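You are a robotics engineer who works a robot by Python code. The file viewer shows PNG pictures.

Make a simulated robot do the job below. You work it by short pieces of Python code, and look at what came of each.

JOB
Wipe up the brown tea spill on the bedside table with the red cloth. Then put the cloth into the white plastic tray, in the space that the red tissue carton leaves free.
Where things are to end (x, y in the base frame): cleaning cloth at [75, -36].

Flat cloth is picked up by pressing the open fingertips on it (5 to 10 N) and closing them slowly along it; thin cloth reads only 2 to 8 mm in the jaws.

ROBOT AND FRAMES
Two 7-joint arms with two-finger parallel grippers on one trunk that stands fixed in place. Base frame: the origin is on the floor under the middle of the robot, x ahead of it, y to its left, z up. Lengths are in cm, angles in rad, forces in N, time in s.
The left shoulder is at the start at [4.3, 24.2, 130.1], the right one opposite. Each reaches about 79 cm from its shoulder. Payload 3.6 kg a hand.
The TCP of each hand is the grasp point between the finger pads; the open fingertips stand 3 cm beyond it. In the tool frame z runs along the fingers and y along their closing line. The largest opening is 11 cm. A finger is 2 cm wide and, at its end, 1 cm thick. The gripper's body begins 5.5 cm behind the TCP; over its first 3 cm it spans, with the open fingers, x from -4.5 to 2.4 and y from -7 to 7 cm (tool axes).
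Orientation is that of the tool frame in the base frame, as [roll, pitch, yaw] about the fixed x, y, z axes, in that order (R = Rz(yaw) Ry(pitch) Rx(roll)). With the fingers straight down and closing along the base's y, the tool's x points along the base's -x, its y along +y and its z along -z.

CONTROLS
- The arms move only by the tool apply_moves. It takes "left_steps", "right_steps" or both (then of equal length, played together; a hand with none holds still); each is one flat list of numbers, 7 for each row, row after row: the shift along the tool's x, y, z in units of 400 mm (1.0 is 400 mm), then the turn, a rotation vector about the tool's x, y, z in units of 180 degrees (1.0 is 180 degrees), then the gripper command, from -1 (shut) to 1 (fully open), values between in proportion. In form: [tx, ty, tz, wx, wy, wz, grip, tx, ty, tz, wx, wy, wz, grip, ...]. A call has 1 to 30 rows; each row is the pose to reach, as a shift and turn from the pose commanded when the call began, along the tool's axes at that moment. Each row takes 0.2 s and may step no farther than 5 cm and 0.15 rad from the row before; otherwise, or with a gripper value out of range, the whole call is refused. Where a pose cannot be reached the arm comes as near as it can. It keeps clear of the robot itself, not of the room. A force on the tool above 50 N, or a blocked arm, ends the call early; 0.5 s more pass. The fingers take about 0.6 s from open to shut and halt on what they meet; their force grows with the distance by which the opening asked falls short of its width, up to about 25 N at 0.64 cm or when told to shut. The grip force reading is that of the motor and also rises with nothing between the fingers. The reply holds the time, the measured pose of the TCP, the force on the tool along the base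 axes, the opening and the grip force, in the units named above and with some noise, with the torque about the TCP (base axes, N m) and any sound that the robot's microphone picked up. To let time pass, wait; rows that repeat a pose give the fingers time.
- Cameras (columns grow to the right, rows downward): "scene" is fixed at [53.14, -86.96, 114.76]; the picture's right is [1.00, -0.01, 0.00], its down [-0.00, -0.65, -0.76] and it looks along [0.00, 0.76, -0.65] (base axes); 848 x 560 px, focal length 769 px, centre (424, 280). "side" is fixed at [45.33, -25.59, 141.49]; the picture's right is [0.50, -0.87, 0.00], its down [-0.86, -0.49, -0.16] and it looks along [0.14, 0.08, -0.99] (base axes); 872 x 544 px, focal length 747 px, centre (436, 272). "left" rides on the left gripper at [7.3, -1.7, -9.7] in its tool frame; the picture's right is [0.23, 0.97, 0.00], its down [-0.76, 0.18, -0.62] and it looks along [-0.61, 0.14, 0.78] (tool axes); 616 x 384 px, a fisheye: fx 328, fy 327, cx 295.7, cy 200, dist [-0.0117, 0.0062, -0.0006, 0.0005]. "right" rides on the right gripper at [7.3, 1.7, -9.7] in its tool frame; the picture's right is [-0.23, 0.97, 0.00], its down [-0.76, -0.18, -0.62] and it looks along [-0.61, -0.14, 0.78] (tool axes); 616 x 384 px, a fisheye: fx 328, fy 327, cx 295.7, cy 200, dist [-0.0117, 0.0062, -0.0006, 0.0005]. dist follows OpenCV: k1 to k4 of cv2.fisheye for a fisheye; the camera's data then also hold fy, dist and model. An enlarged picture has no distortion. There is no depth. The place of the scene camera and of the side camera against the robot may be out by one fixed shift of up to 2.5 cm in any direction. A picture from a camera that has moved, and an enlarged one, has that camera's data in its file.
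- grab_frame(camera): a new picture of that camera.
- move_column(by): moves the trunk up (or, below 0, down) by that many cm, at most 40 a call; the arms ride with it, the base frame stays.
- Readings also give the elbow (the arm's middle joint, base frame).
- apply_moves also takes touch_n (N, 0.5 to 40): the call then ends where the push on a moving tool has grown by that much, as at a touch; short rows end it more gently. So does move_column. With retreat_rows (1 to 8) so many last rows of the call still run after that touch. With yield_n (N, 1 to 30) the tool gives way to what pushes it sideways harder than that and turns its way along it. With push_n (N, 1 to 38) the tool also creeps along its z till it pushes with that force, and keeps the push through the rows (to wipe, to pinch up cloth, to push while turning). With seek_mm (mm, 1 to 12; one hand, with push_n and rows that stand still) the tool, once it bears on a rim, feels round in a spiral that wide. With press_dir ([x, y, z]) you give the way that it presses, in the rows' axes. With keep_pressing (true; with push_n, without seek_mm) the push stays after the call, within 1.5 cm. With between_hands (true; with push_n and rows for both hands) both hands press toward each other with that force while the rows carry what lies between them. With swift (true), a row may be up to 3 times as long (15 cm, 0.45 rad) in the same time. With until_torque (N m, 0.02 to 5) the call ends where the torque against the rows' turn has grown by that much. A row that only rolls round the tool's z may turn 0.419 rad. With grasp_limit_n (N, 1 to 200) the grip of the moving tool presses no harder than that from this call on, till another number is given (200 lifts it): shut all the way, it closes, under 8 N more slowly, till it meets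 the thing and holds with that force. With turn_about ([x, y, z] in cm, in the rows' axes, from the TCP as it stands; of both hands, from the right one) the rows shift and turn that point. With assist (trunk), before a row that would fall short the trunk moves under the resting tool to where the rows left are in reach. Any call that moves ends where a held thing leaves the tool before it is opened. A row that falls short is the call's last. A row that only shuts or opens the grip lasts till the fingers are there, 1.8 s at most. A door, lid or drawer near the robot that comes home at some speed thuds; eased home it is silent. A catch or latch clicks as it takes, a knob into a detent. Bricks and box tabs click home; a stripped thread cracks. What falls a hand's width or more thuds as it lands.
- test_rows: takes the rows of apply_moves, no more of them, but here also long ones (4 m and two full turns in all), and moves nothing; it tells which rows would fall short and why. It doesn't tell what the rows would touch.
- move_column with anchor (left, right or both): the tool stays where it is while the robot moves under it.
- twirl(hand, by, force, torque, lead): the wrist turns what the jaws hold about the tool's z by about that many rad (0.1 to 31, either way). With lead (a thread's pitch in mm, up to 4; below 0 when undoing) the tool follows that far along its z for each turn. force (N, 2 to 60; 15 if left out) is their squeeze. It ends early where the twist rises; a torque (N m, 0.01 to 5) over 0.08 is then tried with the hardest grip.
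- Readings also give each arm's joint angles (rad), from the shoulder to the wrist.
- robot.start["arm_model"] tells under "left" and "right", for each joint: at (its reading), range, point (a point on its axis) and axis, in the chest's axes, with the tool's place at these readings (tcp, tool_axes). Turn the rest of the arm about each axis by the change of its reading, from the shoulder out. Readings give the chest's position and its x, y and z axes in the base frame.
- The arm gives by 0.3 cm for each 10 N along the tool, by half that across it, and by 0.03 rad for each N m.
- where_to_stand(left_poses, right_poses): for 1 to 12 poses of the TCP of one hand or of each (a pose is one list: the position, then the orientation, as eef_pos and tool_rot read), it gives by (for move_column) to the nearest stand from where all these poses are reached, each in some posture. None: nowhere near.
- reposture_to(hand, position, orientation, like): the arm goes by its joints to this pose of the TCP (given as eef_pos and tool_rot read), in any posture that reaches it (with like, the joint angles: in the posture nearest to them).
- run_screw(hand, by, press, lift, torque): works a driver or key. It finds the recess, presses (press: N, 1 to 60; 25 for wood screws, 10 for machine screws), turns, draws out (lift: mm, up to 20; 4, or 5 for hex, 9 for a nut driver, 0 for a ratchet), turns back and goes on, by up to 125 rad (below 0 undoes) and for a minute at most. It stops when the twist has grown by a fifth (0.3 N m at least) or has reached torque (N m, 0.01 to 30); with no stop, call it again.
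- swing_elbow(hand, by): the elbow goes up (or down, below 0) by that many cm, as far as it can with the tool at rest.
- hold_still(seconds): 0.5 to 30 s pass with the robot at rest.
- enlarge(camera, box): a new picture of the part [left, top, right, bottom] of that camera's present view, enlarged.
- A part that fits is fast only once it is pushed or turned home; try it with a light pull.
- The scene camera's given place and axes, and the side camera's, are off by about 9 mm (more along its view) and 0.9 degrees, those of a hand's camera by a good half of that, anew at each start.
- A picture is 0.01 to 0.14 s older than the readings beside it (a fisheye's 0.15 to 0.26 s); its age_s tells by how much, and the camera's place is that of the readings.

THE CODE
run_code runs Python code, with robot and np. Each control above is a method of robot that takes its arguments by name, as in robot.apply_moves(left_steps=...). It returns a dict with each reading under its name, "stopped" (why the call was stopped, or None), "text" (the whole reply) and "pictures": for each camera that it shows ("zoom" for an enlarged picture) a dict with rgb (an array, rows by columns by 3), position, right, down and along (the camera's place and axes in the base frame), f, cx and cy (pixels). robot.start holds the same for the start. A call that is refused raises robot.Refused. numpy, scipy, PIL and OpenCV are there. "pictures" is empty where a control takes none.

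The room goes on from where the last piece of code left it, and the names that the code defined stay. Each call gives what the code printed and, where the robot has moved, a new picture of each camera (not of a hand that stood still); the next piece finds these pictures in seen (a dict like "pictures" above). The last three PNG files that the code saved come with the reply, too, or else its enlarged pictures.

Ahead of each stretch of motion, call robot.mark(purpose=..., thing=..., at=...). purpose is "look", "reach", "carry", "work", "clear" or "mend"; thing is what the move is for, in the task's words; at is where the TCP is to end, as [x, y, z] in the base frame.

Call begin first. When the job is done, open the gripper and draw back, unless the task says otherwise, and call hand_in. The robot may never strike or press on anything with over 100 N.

Request:
begin()

```text
The code runs in /workdir/runs/start0.
clock: 0.0
left_eef_pos: [28.36, 1.93, 74.29]
left_tool_rot: [-3.141, 0.0, -3.141]
left_contact_force: [0.7, -0.2, 0.6]
left_torque: [-0.01, -0.02, -0.01]
left_width: 11.02
left_finger_force: 0.1
left_joint angles: [0.077, -0.056, -0.705, 1.428, 0.518, -1.777, 1.262]
left_elbow: [6.95, 20.58, 99.15]
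right_eef_pos: [29.73, -28.25, 72.63]
right_tool_rot: [-3.14, 0.001, -3.141]
right_contact_force: [0.6, 0.0, -0.1]
right_torque: [0.0, 0.04, 0.02]
right_width: 10.99
right_finger_force: 0.0
right_joint angles: [0.096, 0.651, -0.702, 1.585, 0.951, -1.431, 1.0]
right_elbow: [7.29, -41.5, 104.39]
trunk travel left (down, up): [-41.5, 34.8]
chest position: [2.39, 0.01, 130.25]
chest axes: [[0.9979, 0.0, -0.0643], [0.0, 1.0, 0.0001], [0.0643, -0.0001, 0.9979]]
at 0 s; pictures: scene, right, left, side
```

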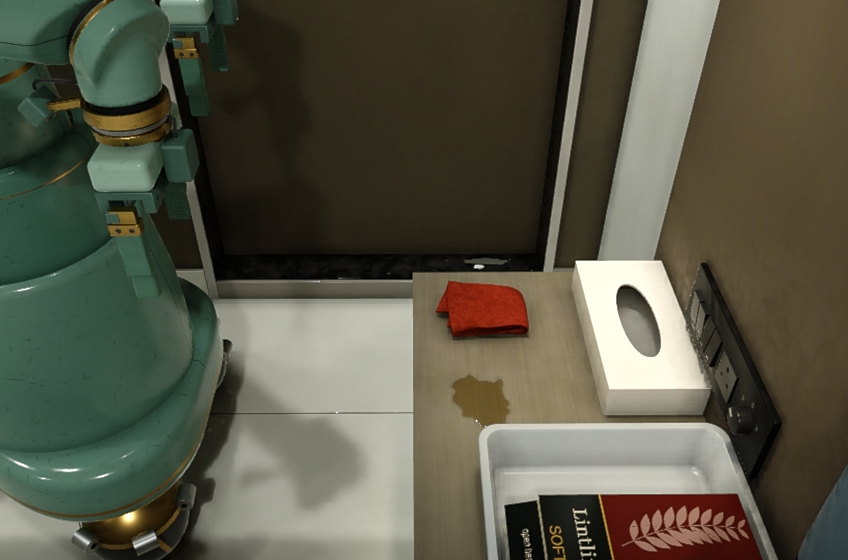

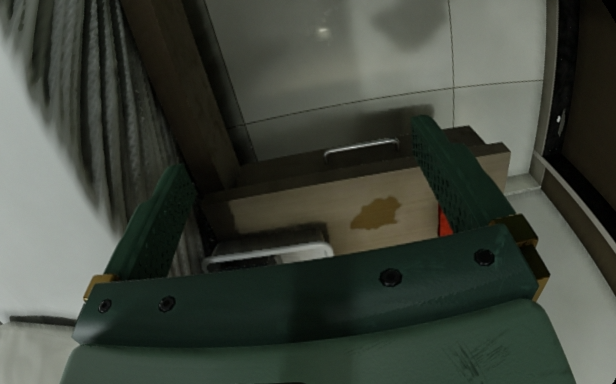

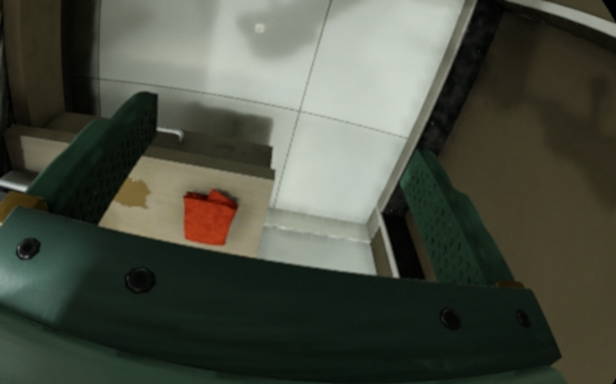

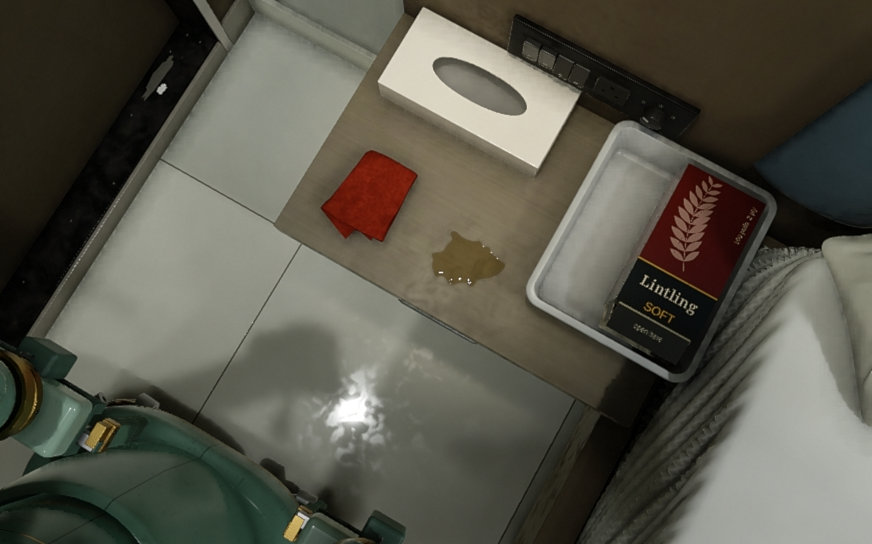

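```python
from PIL import Image
import cv2
S=robot.start
print(S.keys())
for k,p in S['pictures'].items():
    print(k,{a:(np.round(b,4).tolist() if a not in('rgb','model') else getattr(b,'shape',b)) for a,b in p.items()})
print(S['arm_model'])
z1=robot.enlarge(camera='side',box=[300,130,530,310])
z2=robot.enlarge(camera='scene',box=[400,260,620,440])
z3=robot.enlarge(camera='side',box=[500,100,800,400])
```

```text
dict_keys(['stopped', 'text', 'clock', 'left_eef_pos', 'left_tool_rot', 'left_contact_force', 'left_torque', 'left_width', 'left_finger_force', 'left_joint angles', 'left_elbow', 'right_eef_pos', 'right_tool_rot', 'right_contact_force', 'right_torque', 'right_width', 'right_finger_force', 'right_joint angles', 'right_elbow', 'trunk travel left (down, up)', 'chest position', 'chest axes', 'pictures', 'arm_model'])
scene {'position': [53.14, -86.96, 114.76], 'right': [1.0, -0.0052, 0.0], 'down': [-0.0033, -0.6475, -0.7621], 'along': [0.0039, 0.7621, -0.6475], 'f': 769.3, 'cx': 424.0, 'cy': 280.0, 'age_s': 0.042, 'rgb': (560, 848, 3)}
right {'position': [22.67, -26.61, 82.49], 'right': [0.2245, 0.9745, -0.0003], 'down': [0.7629, -0.1755, 0.6223], 'along': [0.6064, -0.1399, -0.7828], 'f': 328.0, 'cx': 295.7, 'cy': 200.0, 'fy': 327.0, 'dist': [-0.0117, 0.0062, -0.0006, 0.0005], 'model': 'fisheye', 'age_s': 0.16, 'rgb': (384, 616, 3)}
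left {'position': [21.15, 0.2, 84.05], 'right': [-0.2273, 0.9738, -0.0013], 'down': [0.7612, 0.1784, 0.6235], 'along': [0.6074, 0.1407, -0.7818], 'f': 328.0, 'cx': 295.7, 'cy': 200.0, 'fy': 327.0, 'dist': [-0.0117, 0.0062, -0.0006, 0.0005], 'model': 'fisheye', 'age_s': 0.216, 'rgb': (384, 616, 3)}
side {'position': [45.33, -25.59, 141.49], 'right': [0.4954, -0.8686, 0.0], 'down': [-0.8573, -0.489, -0.1608], 'along': [0.1396, 0.0796, -0.987], 'f': 747.3, 'cx': 436.0, 'cy': 272.0, 'age_s': 0.026, 'rgb': (544, 872, 3)}
{'left': {'at': [0.07714, -0.05515, -0.70476, 1.4282, 0.51819, -1.77692, 1.261], 'range': [[-1.15192, 2.96706], [-0.40143, 2.56563], [-2.56563, 2.56563], [0.03491, 2.51327], [-2.86234, 2.86234], [-2.86234, 2.86234], [-3.00197, 3.00197]], 'point': [[1.96, 17.39, 0.02], [1.96, 24.19, 0.02], [2.69, 23.67, -9.3], [6.58, 20.58, -30.76], [13.5, 14.71, -34.12], [28.38, 2.02, -35.05], [28.73, 2.02, -40.54]], 'axis': [[0.0, -1.0, 0.0001], [0.997, 0.0, 0.0774], [-0.0773, 0.0553, 0.9955], [-0.6492, -0.7606, -0.0082], [-0.76, 0.6482, 0.0478], [-0.8552, -0.2639, 0.4461], [-0.0643, 0.0002, 0.9979]], 'slides': [False, False, False, False, False, False, False], 'tcp': [29.6, 2.02, -54.01], 'tool_axes': [[-0.9979, -0.0001, -0.0643], [-0.0001, 1.0, -0.0002], [0.0643, -0.0002, -0.9979]]}, 'right': {'at': [0.09582, 0.65083, -0.70127, 1.58476, 0.95173, -1.43047, 1.00042], 'range': [[-1.15192, 2.96706], [-0.40143, 2.56563], [-2.56563, 2.56563], [0.03491, 2.51327], [-2.86234, 2.86234], [-2.86234, 2.86234], [-3.00197, 3.00197]], 'point': [[1.96, -17.35, 0.03], [1.96, -24.15, 0.03], [2.68, -29.82, -7.38], [6.67, -41.56, -25.6], [14.27, -38.5, -30.73], [29.88, -28.28, -36.7], [30.23, -28.29, -42.19]], 'axis': [[0.0, -1.0, 0.0001], [-0.9954, 0.0, -0.096], [0.0763, -0.6059, -0.7919], [0.5978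, -0.6078, 0.5227], [0.7969, 0.5217, -0.3048], [0.7606, -0.4667, -0.4512], [0.0648, -0.0013, -0.9979]], 'slides': [False, False, False, False, False, False, False], 'tcp': [31.11, -28.31, -55.66], 'tool_axes': [[-0.9979, -0.002, -0.0648], [-0.0019, 1.0, -0.0014], [0.0648, -0.0013, -0.9979]]}}
at 0 s; pictures: 002_zoom.png, 003_zoom.png, 004_zoom.png
```

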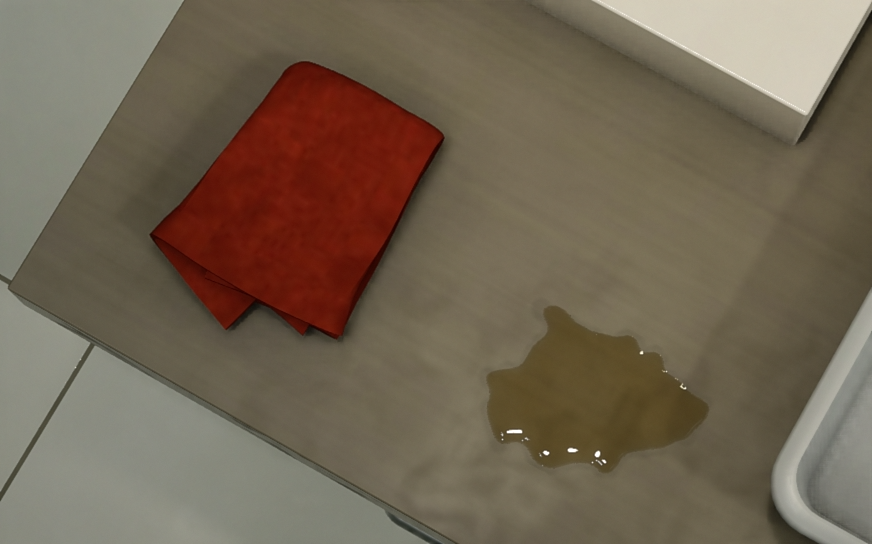

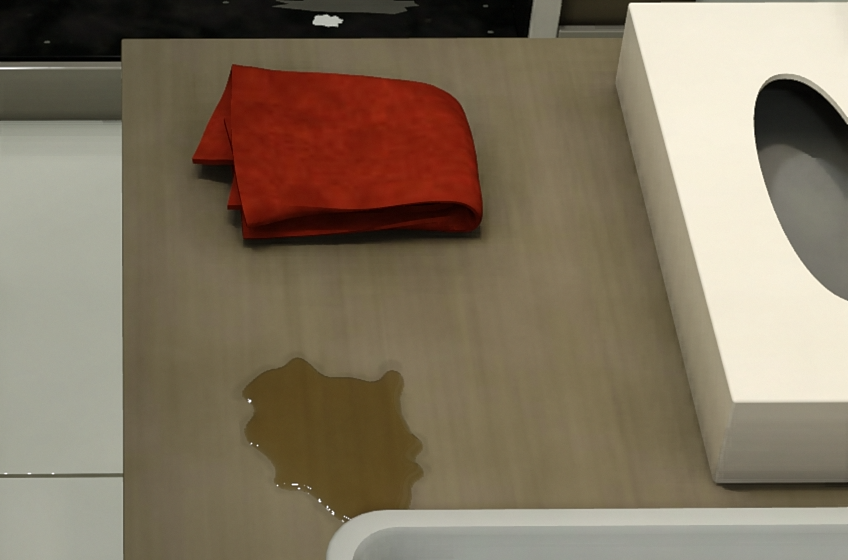

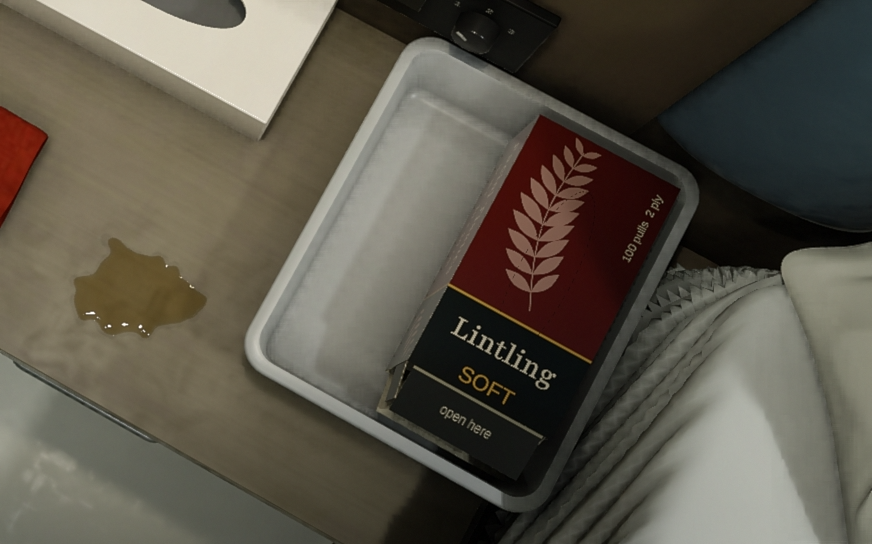

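```python
def ray(p,u,v):
    R=np.array([p['right'],p['down'],p['along']],float).T
    if p.get('model')=='fisheye':
        K=np.array([[p['f'],0,p['cx']],[0,p['fy'],p['cy']],[0,0,1.]])
        q=cv2.fisheye.undistortPoints(np.array([[[u,v]]],float),K,np.array(p['dist'],float))[0,0]
        d=np.array([q[0],q[1],1.])
    else:
        d=np.array([(u-p['cx'])/p['f'],(v-p['cy'])/p.get('fy',p['f']),1.])
    d=R@d
    return np.array(p['position'],float),d/np.linalg.norm(d)
def tri(*obs):
    A=np.zeros((3,3));b=np.zeros(3);rs=[ray(*o) for o in obs]
    for o,d in rs:
        M=np.eye(3)-np.outer(d,d);A+=M;b+=M@o
    x=np.linalg.solve(A,b)
    return np.round(x,2),[round(float(np.linalg.norm(np.cross(x-o,d))),2) for o,d in rs]
def onz(p,u,v,z):
    o,d=ray(p,u,v);return np.round(o+d*(z-o[2])/d[2],2)
def proj(p,X):
    R=np.array([p['right'],p['down'],p['along']],float)
    c=R@(np.array(X,float)-np.array(p['position']))
    if p.get('model')=='fisheye':
        K=np.array([[p['f'],0,p['cx']],[0,p['fy'],p['cy']],[0,0,1.]])
        return cv2.fisheye.distortPoints(np.array([[[c[0]/c[2],c[1]/c[2]]]]),K,np.array(p['dist'],float))[0,0]
    return np.array([p['cx']+p['f']*c[0]/c[2],p['cy']+p['f']*c[1]/c[2]])
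P=S['pictures']
Z1=z1['pictures']['zoom'];Z2=z2['pictures']['zoom'];Z3=z3['pictures']['zoom']
print('table corner',tri((Z1,9,288),(Z2,122,40)))
print(' +left',tri((Z1,9,288),(Z2,122,40),(P['left'],274,179)))
print('spill pt',tri((Z1,551,306),(Z2,397,371)))
print('spill pt2',tri((Z1,488,376),(Z2,298,358)))
print('tissue box bottom',tri((Z1,797,144),(Z2,717,483)),'top',tri((Z1,808,113),(Z2,734,403)))
print('cloth top tl',tri((Z1,151,235),(Z2,233,66)))
print('cloth flap',tri((Z1,227,330),(Z2,193,162)))
print('cloth near-left',tri((Z1,340,338),(Z2,244,238)),tri((Z1,340,338),(Z2,246,222)))
print('cloth near-right',tri((Z1,444,135),(Z2,481,212)))
print('cloth far-right',tri((Z1,297,62),(Z2,450,92)))
z4=robot.enlarge(camera='scene',box=[460,400,800,560])
z5=robot.enlarge(camera='left',box=[100,150,290,270])
z6=robot.enlarge(camera='right',box=[290,130,520,270])
```

```text
table corner (array([53.15,  6.01, 37.53]), [1.29, 1.29])
 +left (array([53.  ,  4.61, 38.85]), [1.72, 1.15, 0.88])
spill pt (array([ 65.1 , -16.52,  37.62]), [1.2, 1.2])
spill pt2 (array([ 60.82, -15.6 ,  37.43]), [1.15, 1.15])
tissue box bottom (array([ 77.79, -22.73,  37.57]), [1.14, 1.14]) top (array([ 77.77, -22.6 ,  42.38]), [1.13, 1.13])
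cloth top tl (array([58.42,  0.88, 40.15]), [1.16, 1.16])
cloth flap (array([56.47, -4.11, 38.48]), [1.21, 1.21])
cloth near-left (array([58.76, -8.8 , 38.1 ]), [1.24, 1.24]) (array([58.71, -8.97, 39.25]), [1.13, 1.13])
cloth near-right (array([69.45, -8.27, 39.22]), [1.16, 1.16])
cloth far-right (array([68.84, -0.68, 39.9 ]), [1.26, 1.26])
at 0 s; pictures: 005_zoom.png, 006_zoom.png, 007_zoom.png
```

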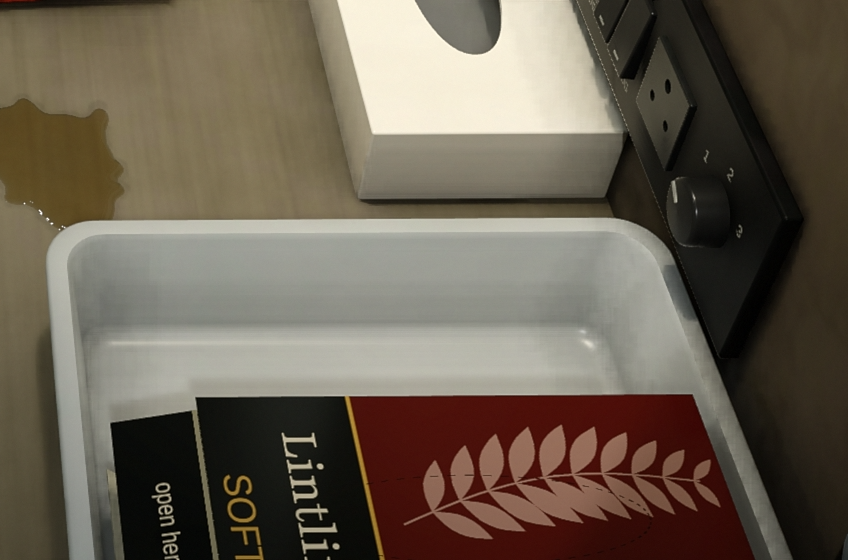

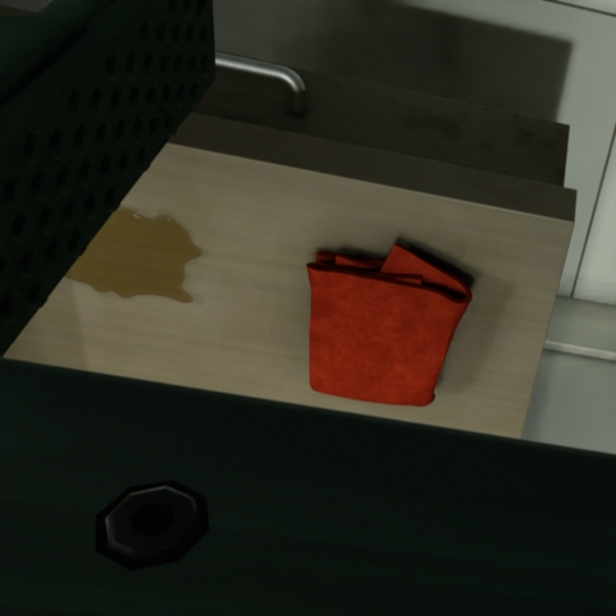

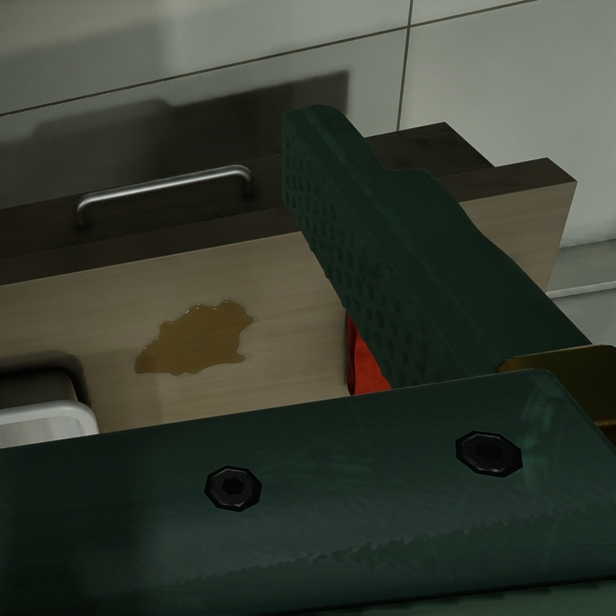

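```python
Z4=z4['pictures']['zoom'];Z5=z5['pictures']['zoom'];Z6=z6['pictures']['zoom']
for Z in (Z5,Z6): print({a:(np.round(b,4).tolist() if a not in('rgb','model') else getattr(b,'shape',b)) for a,b in Z.items()})
pts={
'corner':[(Z1,9,288),(Z2,122,40),(Z5,574,221),(Z6,576,181)],
'spillA':[(Z1,551,306),(Z2,397,371),(Z5,192,300),(Z6,245,359)],
'spillB':[(Z1,488,376),(Z2,298,358),(Z5,202,253),(Z6,254,319)],
}
for k,o in pts.items():
    print(k,'hands',tri(*o[2:]),'all',tri(*o), 'side+hands',tri(o[0],*o[2:]),'scene+hands',tri(*o[1:]))
    for z in (37,38,39,40): print('   ',z,[onz(*q,z)[:2].tolist() for q in o])
```

```text
{'position': [21.15, 0.2, 84.05], 'right': [-0.2273, 0.9738, -0.0013], 'down': [0.7612, 0.1784, 0.6235], 'along': [0.6074, 0.1407, -0.7818], 'f': 908.9, 'cx': 631.7, 'cy': 274.7, 'age_s': 0.216, 'rgb': (616, 616, 3)}
{'position': [22.67, -26.61, 82.49], 'right': [0.2245, 0.9745, -0.0003], 'down': [0.7629, -0.1755, 0.6223], 'along': [0.6064, -0.1399, -0.7828], 'f': 721.1, 'cx': 12.7, 'cy': 307.8, 'age_s': 0.16, 'rgb': (616, 616, 3)}
corner hands (array([52.46,  3.84, 40.53]), [0.53, 0.53]) all (array([53.16,  4.54, 39.37]), [1.51, 1.43, 0.73, 0.65]) side+hands (array([53.88,  4.9 , 38.98]), [0.92, 1.2, 0.33]) scene+hands (array([52.37,  3.68, 40.09]), [0.82, 0.28, 0.91])
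    37 [[54.49, 6.37], [51.87, 6.31], [54.31, 4.13], [55.68, 6.63]]
    38 [[54.4, 6.06], [51.89, 5.11], [53.6, 4.04], [54.95, 5.9]]
    39 [[54.31, 5.76], [51.9, 3.91], [52.9, 3.96], [54.23, 5.17]]
    40 [[54.22, 5.45], [51.92, 2.71], [52.19, 3.88], [53.5, 4.44]]
spillA hands (array([ 62.27, -17.81,  42.06]), [0.37, 0.37]) all (array([ 64.61, -17.72,  39.71]), [1.68, 1.19, 1.13, 0.54]) side+hands (array([ 64.97, -17.56,  39.86]), [1.28, 1.47, 0.27]) scene+hands (array([ 63.79, -18.24,  40.17]), [0.7, 0.33, 0.99])
    37 [[66.44, -16.35], [63.98, -16.27], [66.64, -19.85], [67.8, -16.66]]
    38 [[66.24, -16.44], [63.84, -17.18], [65.68, -19.42], [66.81, -16.88]]
    39 [[66.04, -16.53], [63.7, -18.09], [64.71, -18.99], [65.82, -17.1]]
    40 [[65.84, -16.62], [63.56, -19.0], [63.74, -18.57], [64.83, -17.32]]
spillB hands (array([ 58.5 , -17.04,  41.96]), [0.39, 0.39]) all (array([ 60.44, -16.89,  39.73]), [1.64, 1.22, 1.07, 0.55]) side+hands (array([ 60.71, -16.7 ,  40.04]), [1.27, 1.4, 0.16]) scene+hands (array([ 59.73, -17.44,  40.18]), [0.75, 0.28, 1.0])
    37 [[62.04, -15.44], [59.71, -15.48], [62.33, -18.95], [63.46, -15.82]]
    38 [[61.88, -15.53], [59.62, -16.4], [61.45, -18.54], [62.56, -16.05]]
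    39 [[61.72, -15.63], [59.54, -17.32], [60.58, -18.13], [61.67, -16.29]]
    40 [[61.56, -15.73], [59.46, -18.24], [59.7, -17.73], [60.77, -16.53]]
at 0 s; pictures: none, as the robot has not moved
```

```python
from scipy.spatial.transform import Rotation as Rot
from scipy.optimize import least_squares
down=[np.pi,0,np.pi]
poses=[[63,-5,43]+down,[63,-5,55]+down,[61,-14,43]+down,[61,-27,43]+down,[75,-36,62]+down,[75,-36,45]+down]
try:
    r=robot.where_to_stand(right_poses=poses);print(r['text'])
except Exception as e: print(e)
print('carton corner far right',tri((Z3,540,115),(Z4,693,395)))
print('carton stripe',tri((Z3,448,285),(Z4,348,397)))
print('carton left',tri((Z3,410,364),(Z4,196,398)))
print('rim corner L',tri((Z3,248,352),(Z4,58,229)))
print('rim corner R',tri((Z3,418,39),(Z4,640,224)))
z7=robot.enlarge(camera='scene',box=[60,130,260,310])
z8=robot.enlarge(camera='scene',box=[130,0,290,130])
z9=robot.enlarge(camera='side',box=[0,320,420,544])
```

```text
by: None
carton corner far right (array([ 87.43, -39.81,  45.24]), [0.94, 0.94])
carton stripe (array([ 72.8 , -39.84,  45.21]), [0.94, 0.94])
carton left (array([ 66.29, -40.09,  45.54]), [0.92, 0.92])
rim corner L (array([ 61.43, -29.78,  43.93]), [1.12, 1.12])
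rim corner R (array([ 88.74, -29.4 ,  43.73]), [1.06, 1.06])
at 0 s; pictures: scene, side, 009_zoom.png, 010_zoom.png, 011_zoom.png
```

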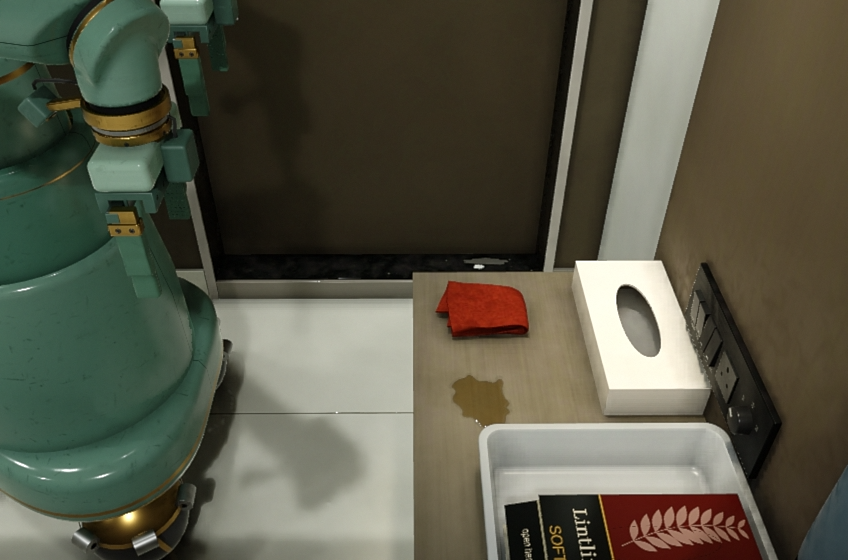

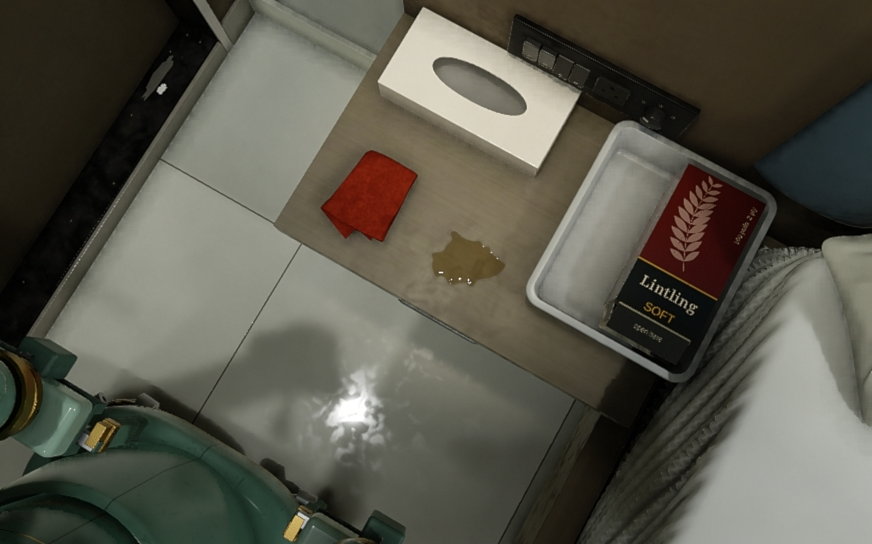

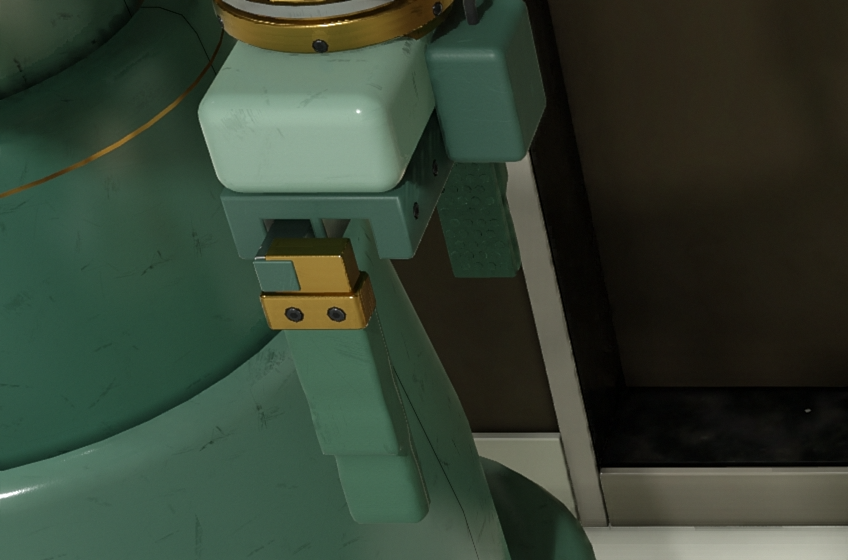

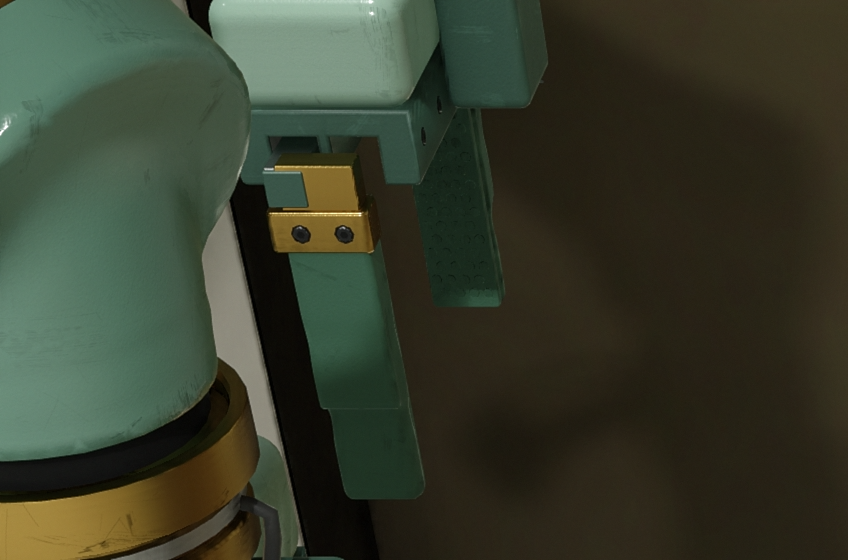

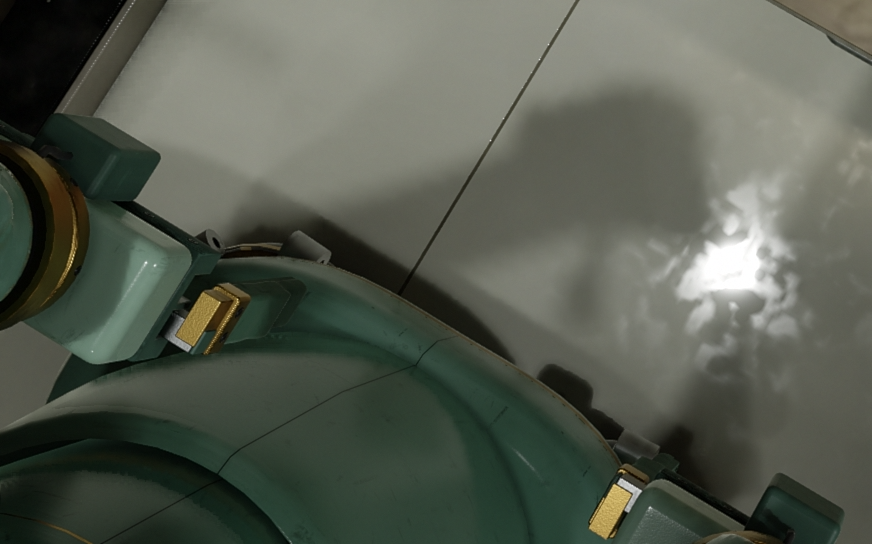

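```python
R0=Rot.from_euler('xyz',down)
def ori(tilt=0,yaw=0):
    # tilt>0: fingers point forward (+x)
    return Rot.from_euler('y',-tilt)*Rot.from_euler('z',yaw)*R0
for p in [[63,-5,43],[63,-5,55],[61,-14,43],[61,-27,43],[75,-36,60],[75,-36,46],[72,-36,46]]:
    out=[]
    for t in (0,0.2,0.4,0.6):
        r=robot.where_to_stand(right_poses=[p+ori(t).as_euler('xyz').tolist()]);out.append(r['text'])
    print(p,out)
```

```text
[63, -5, 43] ['by: -40.0', 'by: -40.0', 'by: -40.0', 'by: -40.0']
[63, -5, 55] ['by: -40.0', 'by: -40.0', 'by: -40.0', 'by: -40.0']
[61, -14, 43] ['by: -40.0', 'by: -40.0', 'by: -40.0', 'by: -40.0']
[61, -27, 43] ['by: -40.0', 'by: -40.0', 'by: -40.0', 'by: -40.0']
[75, -36, 60] ['by: None', 'by: -40.0', 'by: -40.0', 'by: -40.0']
[75, -36, 46] ['by: None', 'by: None', 'by: -40.0', 'by: -40.0']
[72, -36, 46] ['by: None', 'by: -40.0', 'by: -40.0', 'by: -40.0']
at 0 s; pictures: scene, side
```

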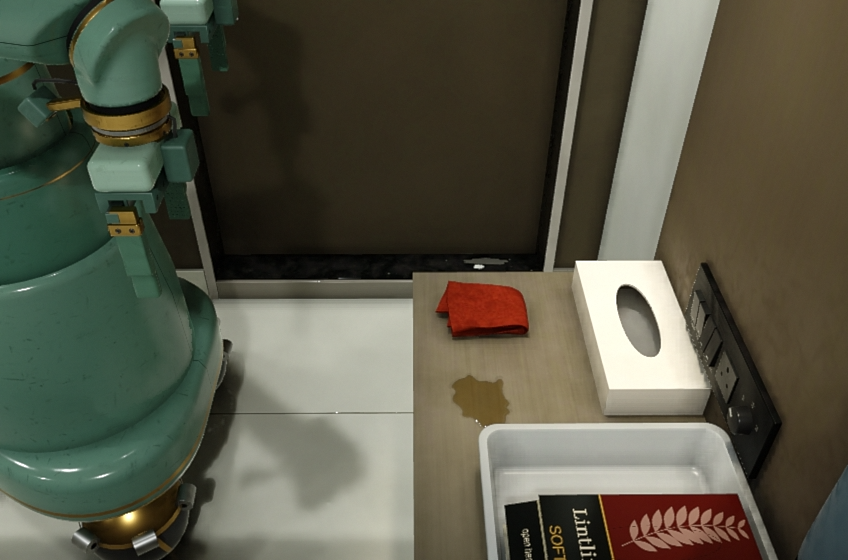

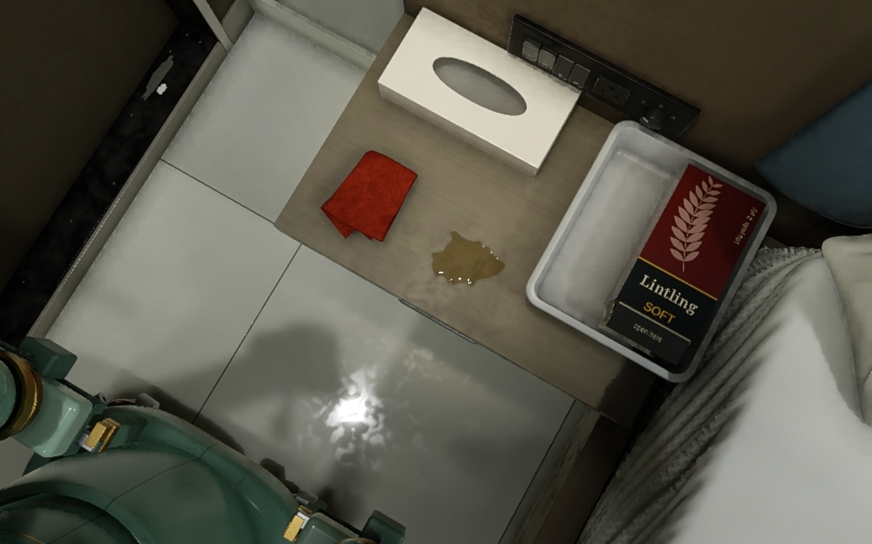

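```python
last=S
def cur(r=None):
    r=r or last
    return np.array(r['right_eef_pos'],float),Rot.from_euler('xyz',r['right_tool_rot'])
def gcmd(w): return float(np.clip(w/11*2-1,-1,1))
def rows_from(poses,p0,Rc):
    out=[]
    for p,Rr,g in poses:
        t=Rc.inv().apply(np.array(p)-p0)/40
        w=(Rc.inv()*Rr).as_rotvec()/np.pi
        out+=[*map(float,t),*map(float,w),float(g)]
    return out
def path(p0,Rc,ctrl,R1,g0,g1,step=3.5,n=None):
    # Bezier path with eased speed
    C=[np.array(p0,float)]+[np.array(c,float) for c in ctrl]
    def bez(t):
        Q=C
        while len(Q)>1: Q=[a*(1-t)+b*t for a,b in zip(Q[:-1],Q[1:])]
        return Q[0]
    T=np.linspace(0,1,200);B=np.array([bez(t) for t in T]);L=np.r_[0,np.cumsum(np.linalg.norm(np.diff(B,axis=0),axis=1))]
    rv=(Rc.inv()*R1).as_rotvec()
    n=n or int(max(2,np.ceil(1.3*L[-1]/step),np.ceil(1.3*np.linalg.norm(rv)/0.12)))
    out=[]
    for i in range(1,n+1):
        u=i/n;s=0.5*u+0.5*(3*u*u-2*u**3)
        t=np.interp(s*L[-1],L,T) if L[-1]>1e-6 else s
        out.append((bez(t),Rc*Rot.from_rotvec(rv*s),g0+(g1-g0)*s))
    return out
def show(r):
    print({k:r.get(k) for k in ('stopped','clock','right_eef_pos','right_tool_rot','right_contact_force','right_torque','right_width','right_finger_force','right_elbow','right_joint angles','left_eef_pos','left_contact_force','chest position')})
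p0,Rc=cur()
rows=rows_from(path(p0,Rc,[[47,-16,75]],R0,1,gcmd(7)),p0,Rc)
t=robot.test_rows(right_steps=rows);print(t['text'])
```

```text
every row is in reach
at 0 s; pictures: scene, side
```

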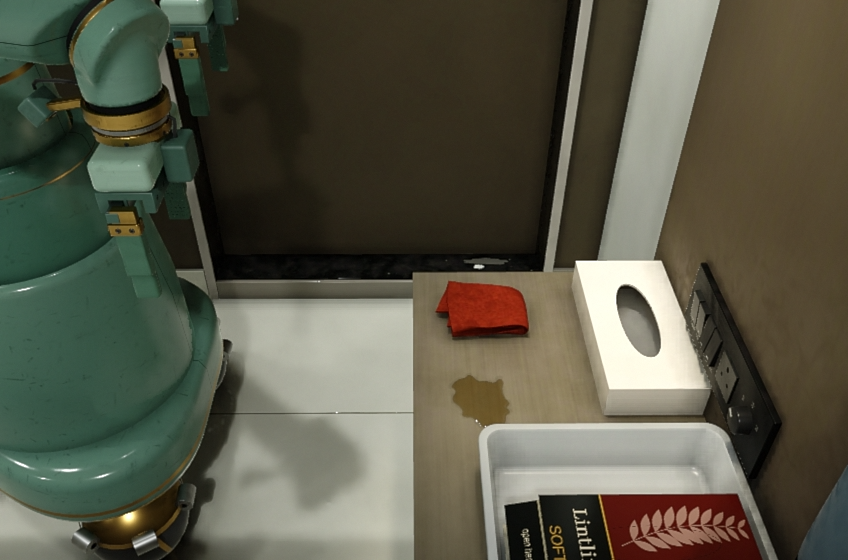

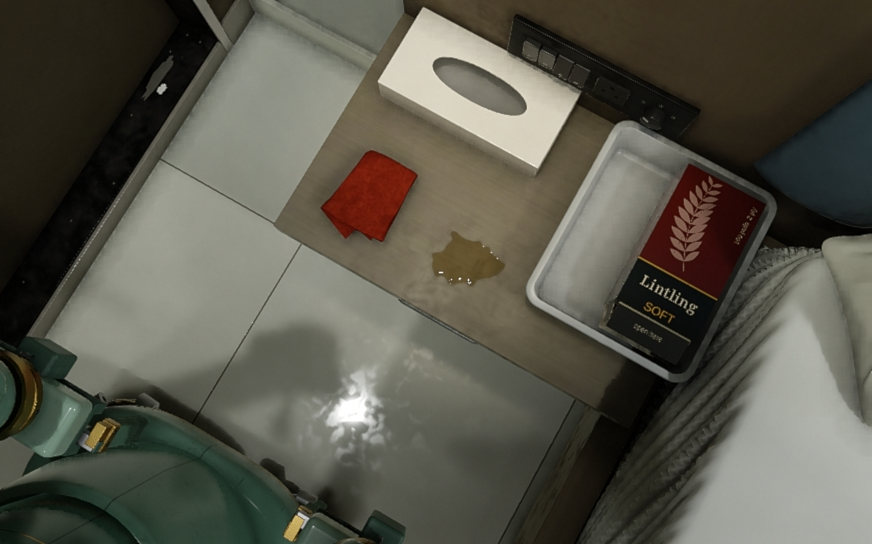

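```python
robot.mark(purpose='reach',thing='red cloth',at=[63,-5.5,43])
last=robot.apply_moves(right_steps=rows);show(last);A1=last
if not last['stopped']:
    last=robot.move_column(by=-18);print(last['text'])
```

```text
{'stopped': None, 'clock': 2.1, 'right_eef_pos': [47.14, -15.99, 75.02], 'right_tool_rot': [-3.142, -0.002, -3.14], 'right_contact_force': [-0.3, -0.4, 0.5], 'right_torque': [0.02, 0.05, 0.03], 'right_width': 6.99, 'right_finger_force': 0.1, 'right_elbow': [22.67, -26.98, 104.73], 'right_joint angles': [0.625, 0.152, -0.756, 0.897, 0.944, -1.522, 0.916], 'left_eef_pos': [28.38, 1.92, 74.25], 'left_contact_force': [-0.1, -0.2, 0.4], 'chest position': [2.4, 0.02, 130.25]}
clock: 4.9
left_eef_pos: [28.52, 2.07, 56.54]
left_tool_rot: [-3.141, -0.002, -3.141]
left_contact_force: [0.6, 0.0, -1.0]
left_torque: [-0.01, 0.02, -0.01]
left_width: 11.02
left_finger_force: 0.1
left_joint angles: [0.073, -0.033, -0.724, 1.573, 0.445, -1.801, 1.29]
left_elbow: [7.27, 21.23, 80.92]
right_eef_pos: [47.01, -16.13, 57.14]
right_tool_rot: [3.14, -0.002, 3.141]
right_contact_force: [-0.2, -0.3, 0.3]
right_torque: [0.01, -0.04, -0.05]
right_width: 6.99
right_finger_force: 0.1
right_joint angles: [0.485, 0.084, -0.419, 1.227, 0.726, -1.744, 0.901]
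right_elbow: [20.55, -25.68, 82.67]
trunk travel left (down, up): [-23.5, 52.8]
chest position: [7.7, -0.04, 112.18]
chest axes: [[0.9773, 0.0, -0.212], [0.0, 1.0, 0.0001], [0.212, -0.0001, 0.9773]]
at 5 s; pictures: scene, right, left, side
```

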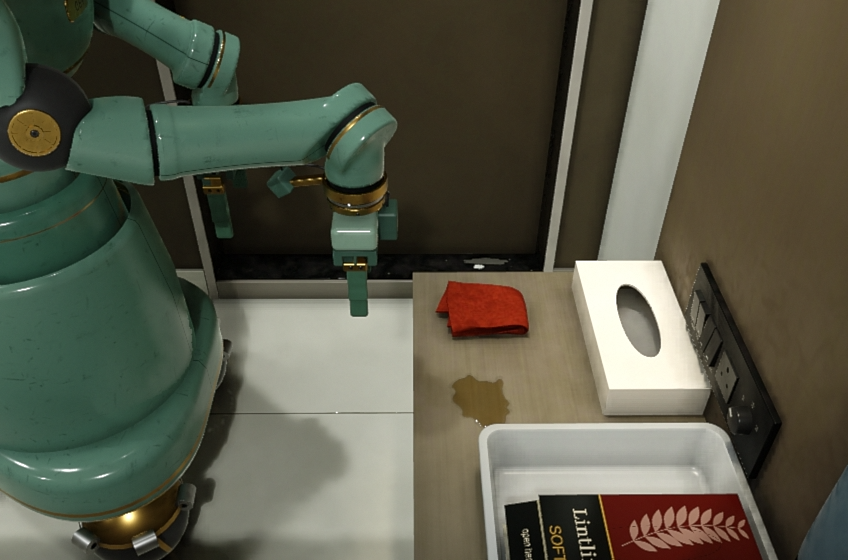

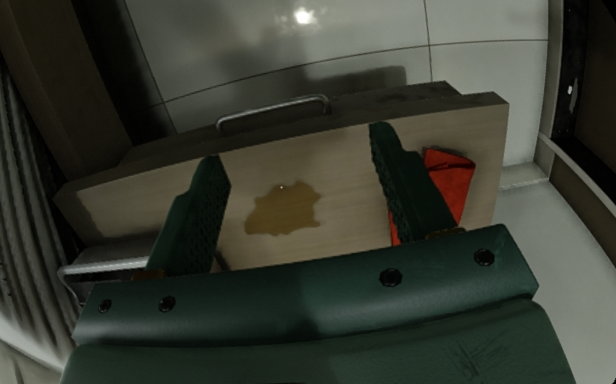

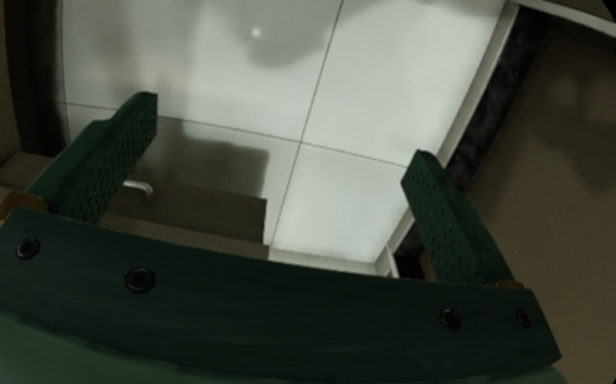

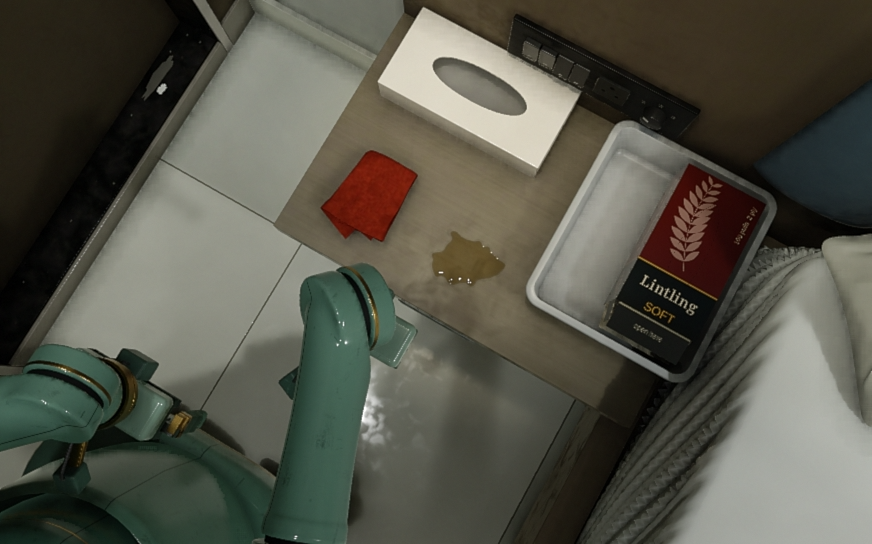

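```python
B=dict(seen)
z10=robot.enlarge(camera='right',box=[220,70,520,260]);Z10=z10['pictures']['zoom']
z11=robot.enlarge(camera='scene',box=[100,150,420,360]);Z11=z11['pictures']['zoom']
z12=robot.enlarge(camera='side',box=[0,330,300,544]);Z12=z12['pictures']['zoom']
Z7=z7['pictures']['zoom'];Z8=z8['pictures']['zoom'];Z9=z9['pictures']['zoom']
print(proj(Z7,[29.73,-28.25+5.5,69.63]),proj(Z7,[29.73,-28.25-6.5,69.63]))
print(proj(Z8,[28.36,1.93+5.5,71.29]),proj(Z8,[28.36,1.93-6.5,71.29]))
print(proj(Z11,[47.01,-16.13-4.5,54.14]),proj(Z11,[28.52,2.07-6.5,53.54]))
print(proj(Z9,[28.36,1.93-6.5,71.29]),proj(Z12,[28.52,2.07-6.5,53.54]))
```

```text
[517.33273771 248.86225606] [422.90304801 489.78855523]
[508.22273592 281.24060297] [426.17675518 471.57679932]
[711.57269626 420.45386164] [360.11125547 212.843957  ]
[302.01700938 331.22981365] [519.33756214 254.09570877]
at 5 s; pictures: 047_zoom.png, 048_zoom.png, 049_zoom.png
```

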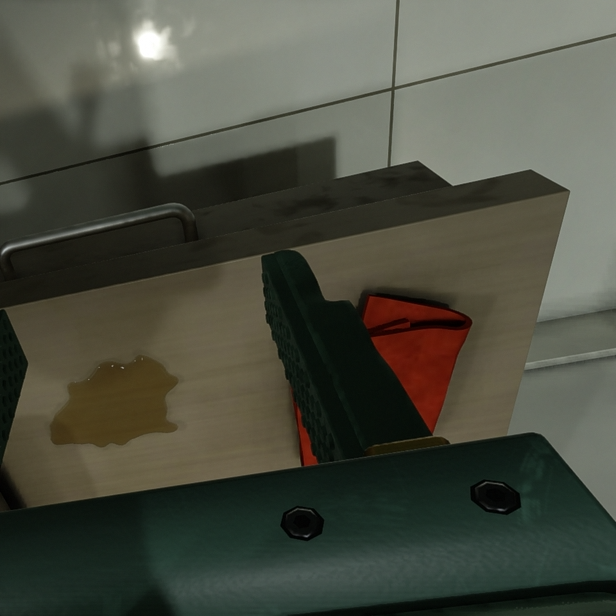

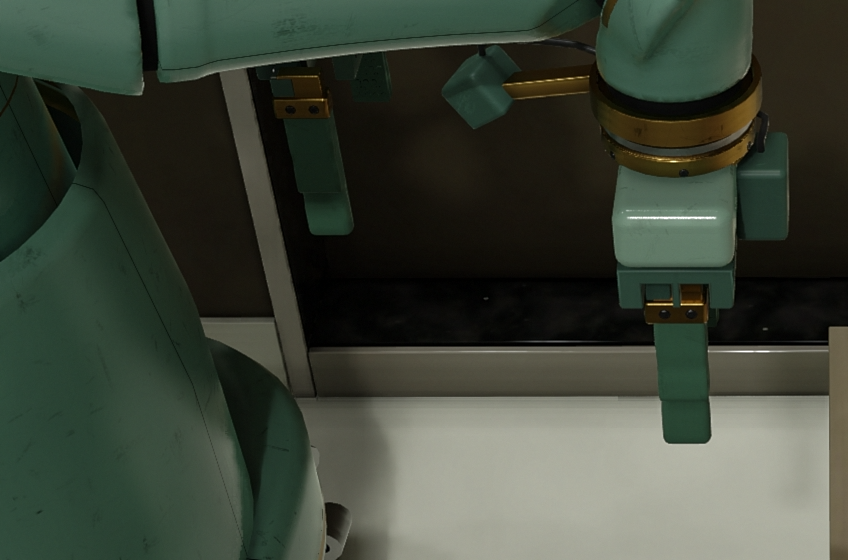

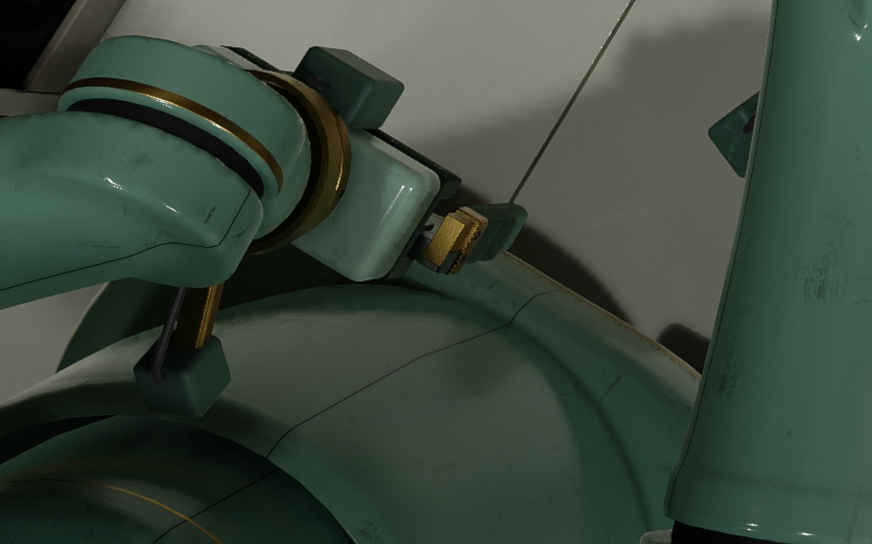

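```python
known=[('scene',Z7,485,277,[29.73,-22.75,69.63]),('scene',Z7,389,522,[29.73,-34.65,69.7]),
('scene',Z8,467,306,[28.36,7.43,71.29]),('scene',Z8,385,498,[28.36,-4.47,71.35]),
('scene',Z11,687,443,[47.01,-20.53,54.2]),('scene',Z11,330,235,[28.52,-4.33,53.6]),
('side',Z9,297,303,[28.36,-4.47,71.35]),('side',Z12,517,228,[28.52,-4.33,53.6])]
feat={
'corner':[('side',Z1,9,288),('scene',Z2,122,40),('left',Z5,574,221),('right',Z6,576,181),('right',Z10,570,191)],
'spillA':[('side',Z1,551,306),('scene',Z2,397,371),('left',Z5,192,300),('right',Z6,245,359),('right',Z10,177,429)],
'spillB':[('side',Z1,488,376),('scene',Z2,298,358),('left',Z5,202,253),('right',Z6,254,319),('right',Z10,178,379)],
'spillC':[('side',Z1,709,406),('right',Z6,136,371),('right',Z10,52,441)],
'boxb':[('side',Z1,797,144),('scene',Z2,717,483)],
'boxt':[('side',Z1,808,113),('scene',Z2,734,403)],
'cl_tl':[('side',Z1,151,235),('scene',Z2,233,66),('left',Z5,471,298),('right',Z10,472,321)],
'cl_flap':[('side',Z1,227,330),('scene',Z2,193,162),('left',Z5,396,243),('right',Z10,369,295)],
'cl_nl':[('side',Z1,340,338),('scene',Z2,246,222),('left',Z5,307,266)],
'cl_nr':[('side',Z1,444,135),('scene',Z2,481,212)],
'cl_fr':[('side',Z1,297,62),('scene',Z2,450,92)],
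'cart1':[('side',Z3,540,115),('scene',Z4,693,395)],
'cart2':[('side',Z3,448,285),('scene',Z4,348,397)],
'rimL':[('side',Z3,248,352),('scene',Z4,58,229)],
'rimR':[('side',Z3,418,39),('scene',Z4,640,224)],
}
cams=['scene','side','left','right']
def corr(name,p,x=None):
    x=XS if x is None else x
    i=cams.index(name);d=x[6*i:6*i+6]
    Rm=np.array([p['right'],p['down'],p['along']],float).T
    q=dict(p);q['position']=np.array(p['position'])+Rm@d[:3]
    Rn=Rm@Rot.from_rotvec(d[3:]).as_matrix();q['right'],q['down'],q['along']=Rn.T
    return q
zt_meas=None
def fit():
    global XS,F
    names=list(feat)
    x0=np.r_[np.zeros(24),np.concatenate([tri(*[o[1:] for o in feat[n]])[0] for n in names])]
    def res(x):
        r=[]
        for i,c in enumerate(cams):
            r+=list(x[6*i:6*i+3]/(1.5 if i<2 else 0.4))+list(x[6*i+3:6*i+6]/(0.012 if i<2 else 0.008))
        for c,p,u,v,X in known:
            o,d=ray(corr(c,p,x),u,v);r+=list(np.cross(np.array(X)-o,d)/0.2)
        for j,n in enumerate(names):
            X=x[24+3*j:27+3*j]
            for c,p,u,v in feat[n]:
                o,d=ray(corr(c,p,x),u,v);r+=list(np.cross(X-o,d)/0.15)
            if n in('spillA','spillB','spillC','boxb'): r.append((X[2]-x[26])/0.1)
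        if zt_meas: r.append((x[26]-zt_meas)/0.2)
        return np.array(r)
    s=least_squares(res,x0);XS=s.x;print('cost',s.cost)
    print(np.round(XS[:24].reshape(4,6),3))
    F={n:XS[24+3*j:27+3*j] for j,n in enumerate(names)}
    for n in names: print(n,np.round(F[n],2))
fit()
for u,v in [(76,184),(98,192),(196,390),(238,530)]:
    o,d=ray(corr('scene',Z11),u,v);print('skirt',np.round(o-d*o[1]/d[1],1))
```

```text
cost 11.42669704912959
[[-0.181 -0.635  0.77   0.004  0.012  0.002]
 [ 0.232  0.86   0.008 -0.005 -0.001  0.004]
 [ 0.098  0.335  0.608 -0.008  0.011 -0.001]
 [-0.026 -0.002 -0.555  0.002 -0.003 -0.004]]
corner [53.18  4.65 39.89]
spillA [ 64.66 -17.41  39.91]
spillB [ 60.5  -16.58  39.92]
spillC [ 64.1  -26.03  39.87]
boxb [ 77.  -23.6  39.9]
boxt [ 76.96 -23.5   44.63]
cl_tl [58.29 -0.38 42.34]
cl_flap [56.37 -5.26 40.82]
cl_nl [ 58.51 -10.08  41.69]
cl_nr [68.97 -9.43 41.52]
cl_fr [68.44 -1.99 42.14]
cart1 [ 86.17 -40.4   47.56]
cart2 [ 71.96 -40.3   47.51]
rimL [ 60.99 -30.38  46.17]
rimR [ 87.57 -30.24  46.01]
skirt [14.5  0.  53.5]
skirt [15.5  0.  53. ]
skirt [17.8  0.  39.4]
skirt [18.1  0.  28.4]
at 5 s; pictures: none, as the robot has not moved
```

```python
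p0,Rc=cur()
rr=rows_from(path(p0,Rc,[[52,-12.5,56.5]],R0,gcmd(7),gcmd(6),n=4),p0,Rc)
pl=np.array(last['left_eef_pos']);Rl=Rot.from_euler('xyz',last['left_tool_rot'])
rl=rows_from(path(pl,Rl,[[35,8,58]],Rl,1,1,n=4),pl,Rl)
t=robot.test_rows(right_steps=rr,left_steps=rl);print(t['text'])
if 'every row is in reach' in t['text']:
    robot.mark(purpose='reach',thing='red cloth',at=[63.4,-5.6,43.5])
    last=robot.apply_moves(right_steps=rr,left_steps=rl);show(last)
    if not last['stopped']:
        last=robot.move_column(by=-22.5,anchor='right');print(last['text'])
```

```text
every row is in reach
{'stopped': None, 'clock': 6.6, 'right_eef_pos': [52.07, -12.37, 56.35], 'right_tool_rot': [-3.14, 0.0, -3.141], 'right_contact_force': [-1.0, -1.3, 0.3], 'right_torque': [0.0, 0.0, -0.02], 'right_width': 5.9, 'right_finger_force': 0.0, 'right_elbow': [26.82, -21.93, 85.41], 'right_joint angles': [0.709, -0.03, -0.469, 0.845, 0.658, -1.562, 0.84], 'left_eef_pos': [35.04, 7.95, 57.85], 'left_contact_force': [-0.5, 1.2, -0.1], 'chest position': [7.73, -0.04, 112.17]}
clock: 9.4
left_eef_pos: [34.99, 8.01, 43.55]
left_tool_rot: [-3.141, -0.004, -3.141]
left_contact_force: [-0.4, 0.1, 0.4]
left_torque: [-0.01, 0.01, -0.02]
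left_width: 11.02
left_finger_force: 0.2
left_joint angles: [0.18, 0.059, -0.6, 1.763, 0.531, -1.887, 1.204]
left_elbow: [11.72, 24.41, 66.37]
right_eef_pos: [52.07, -12.38, 56.34]
right_tool_rot: [3.141, 0.0, -3.141]
right_contact_force: [-1.2, 0.5, -0.1]
right_torque: [-0.01, 0.01, 0.01]
right_width: 5.9
right_finger_force: 0.1
right_joint angles: [0.6, -0.173, -0.209, 1.707, 0.867, -2.52, 1.194]
right_elbow: [24.48, -18.18, 67.77]
right hand out of reach, approached as far as the arm can: row 1
trunk travel left (down, up): [-9.3, 67.0]
chest position: [14.05, 0.0, 98.0]
chest axes: [[0.9216, 0.0, -0.3882], [0.0, 1.0, 0.0], [0.3882, 0.0, 0.9216]]
at 9 s; pictures: scene, right, left, side
```

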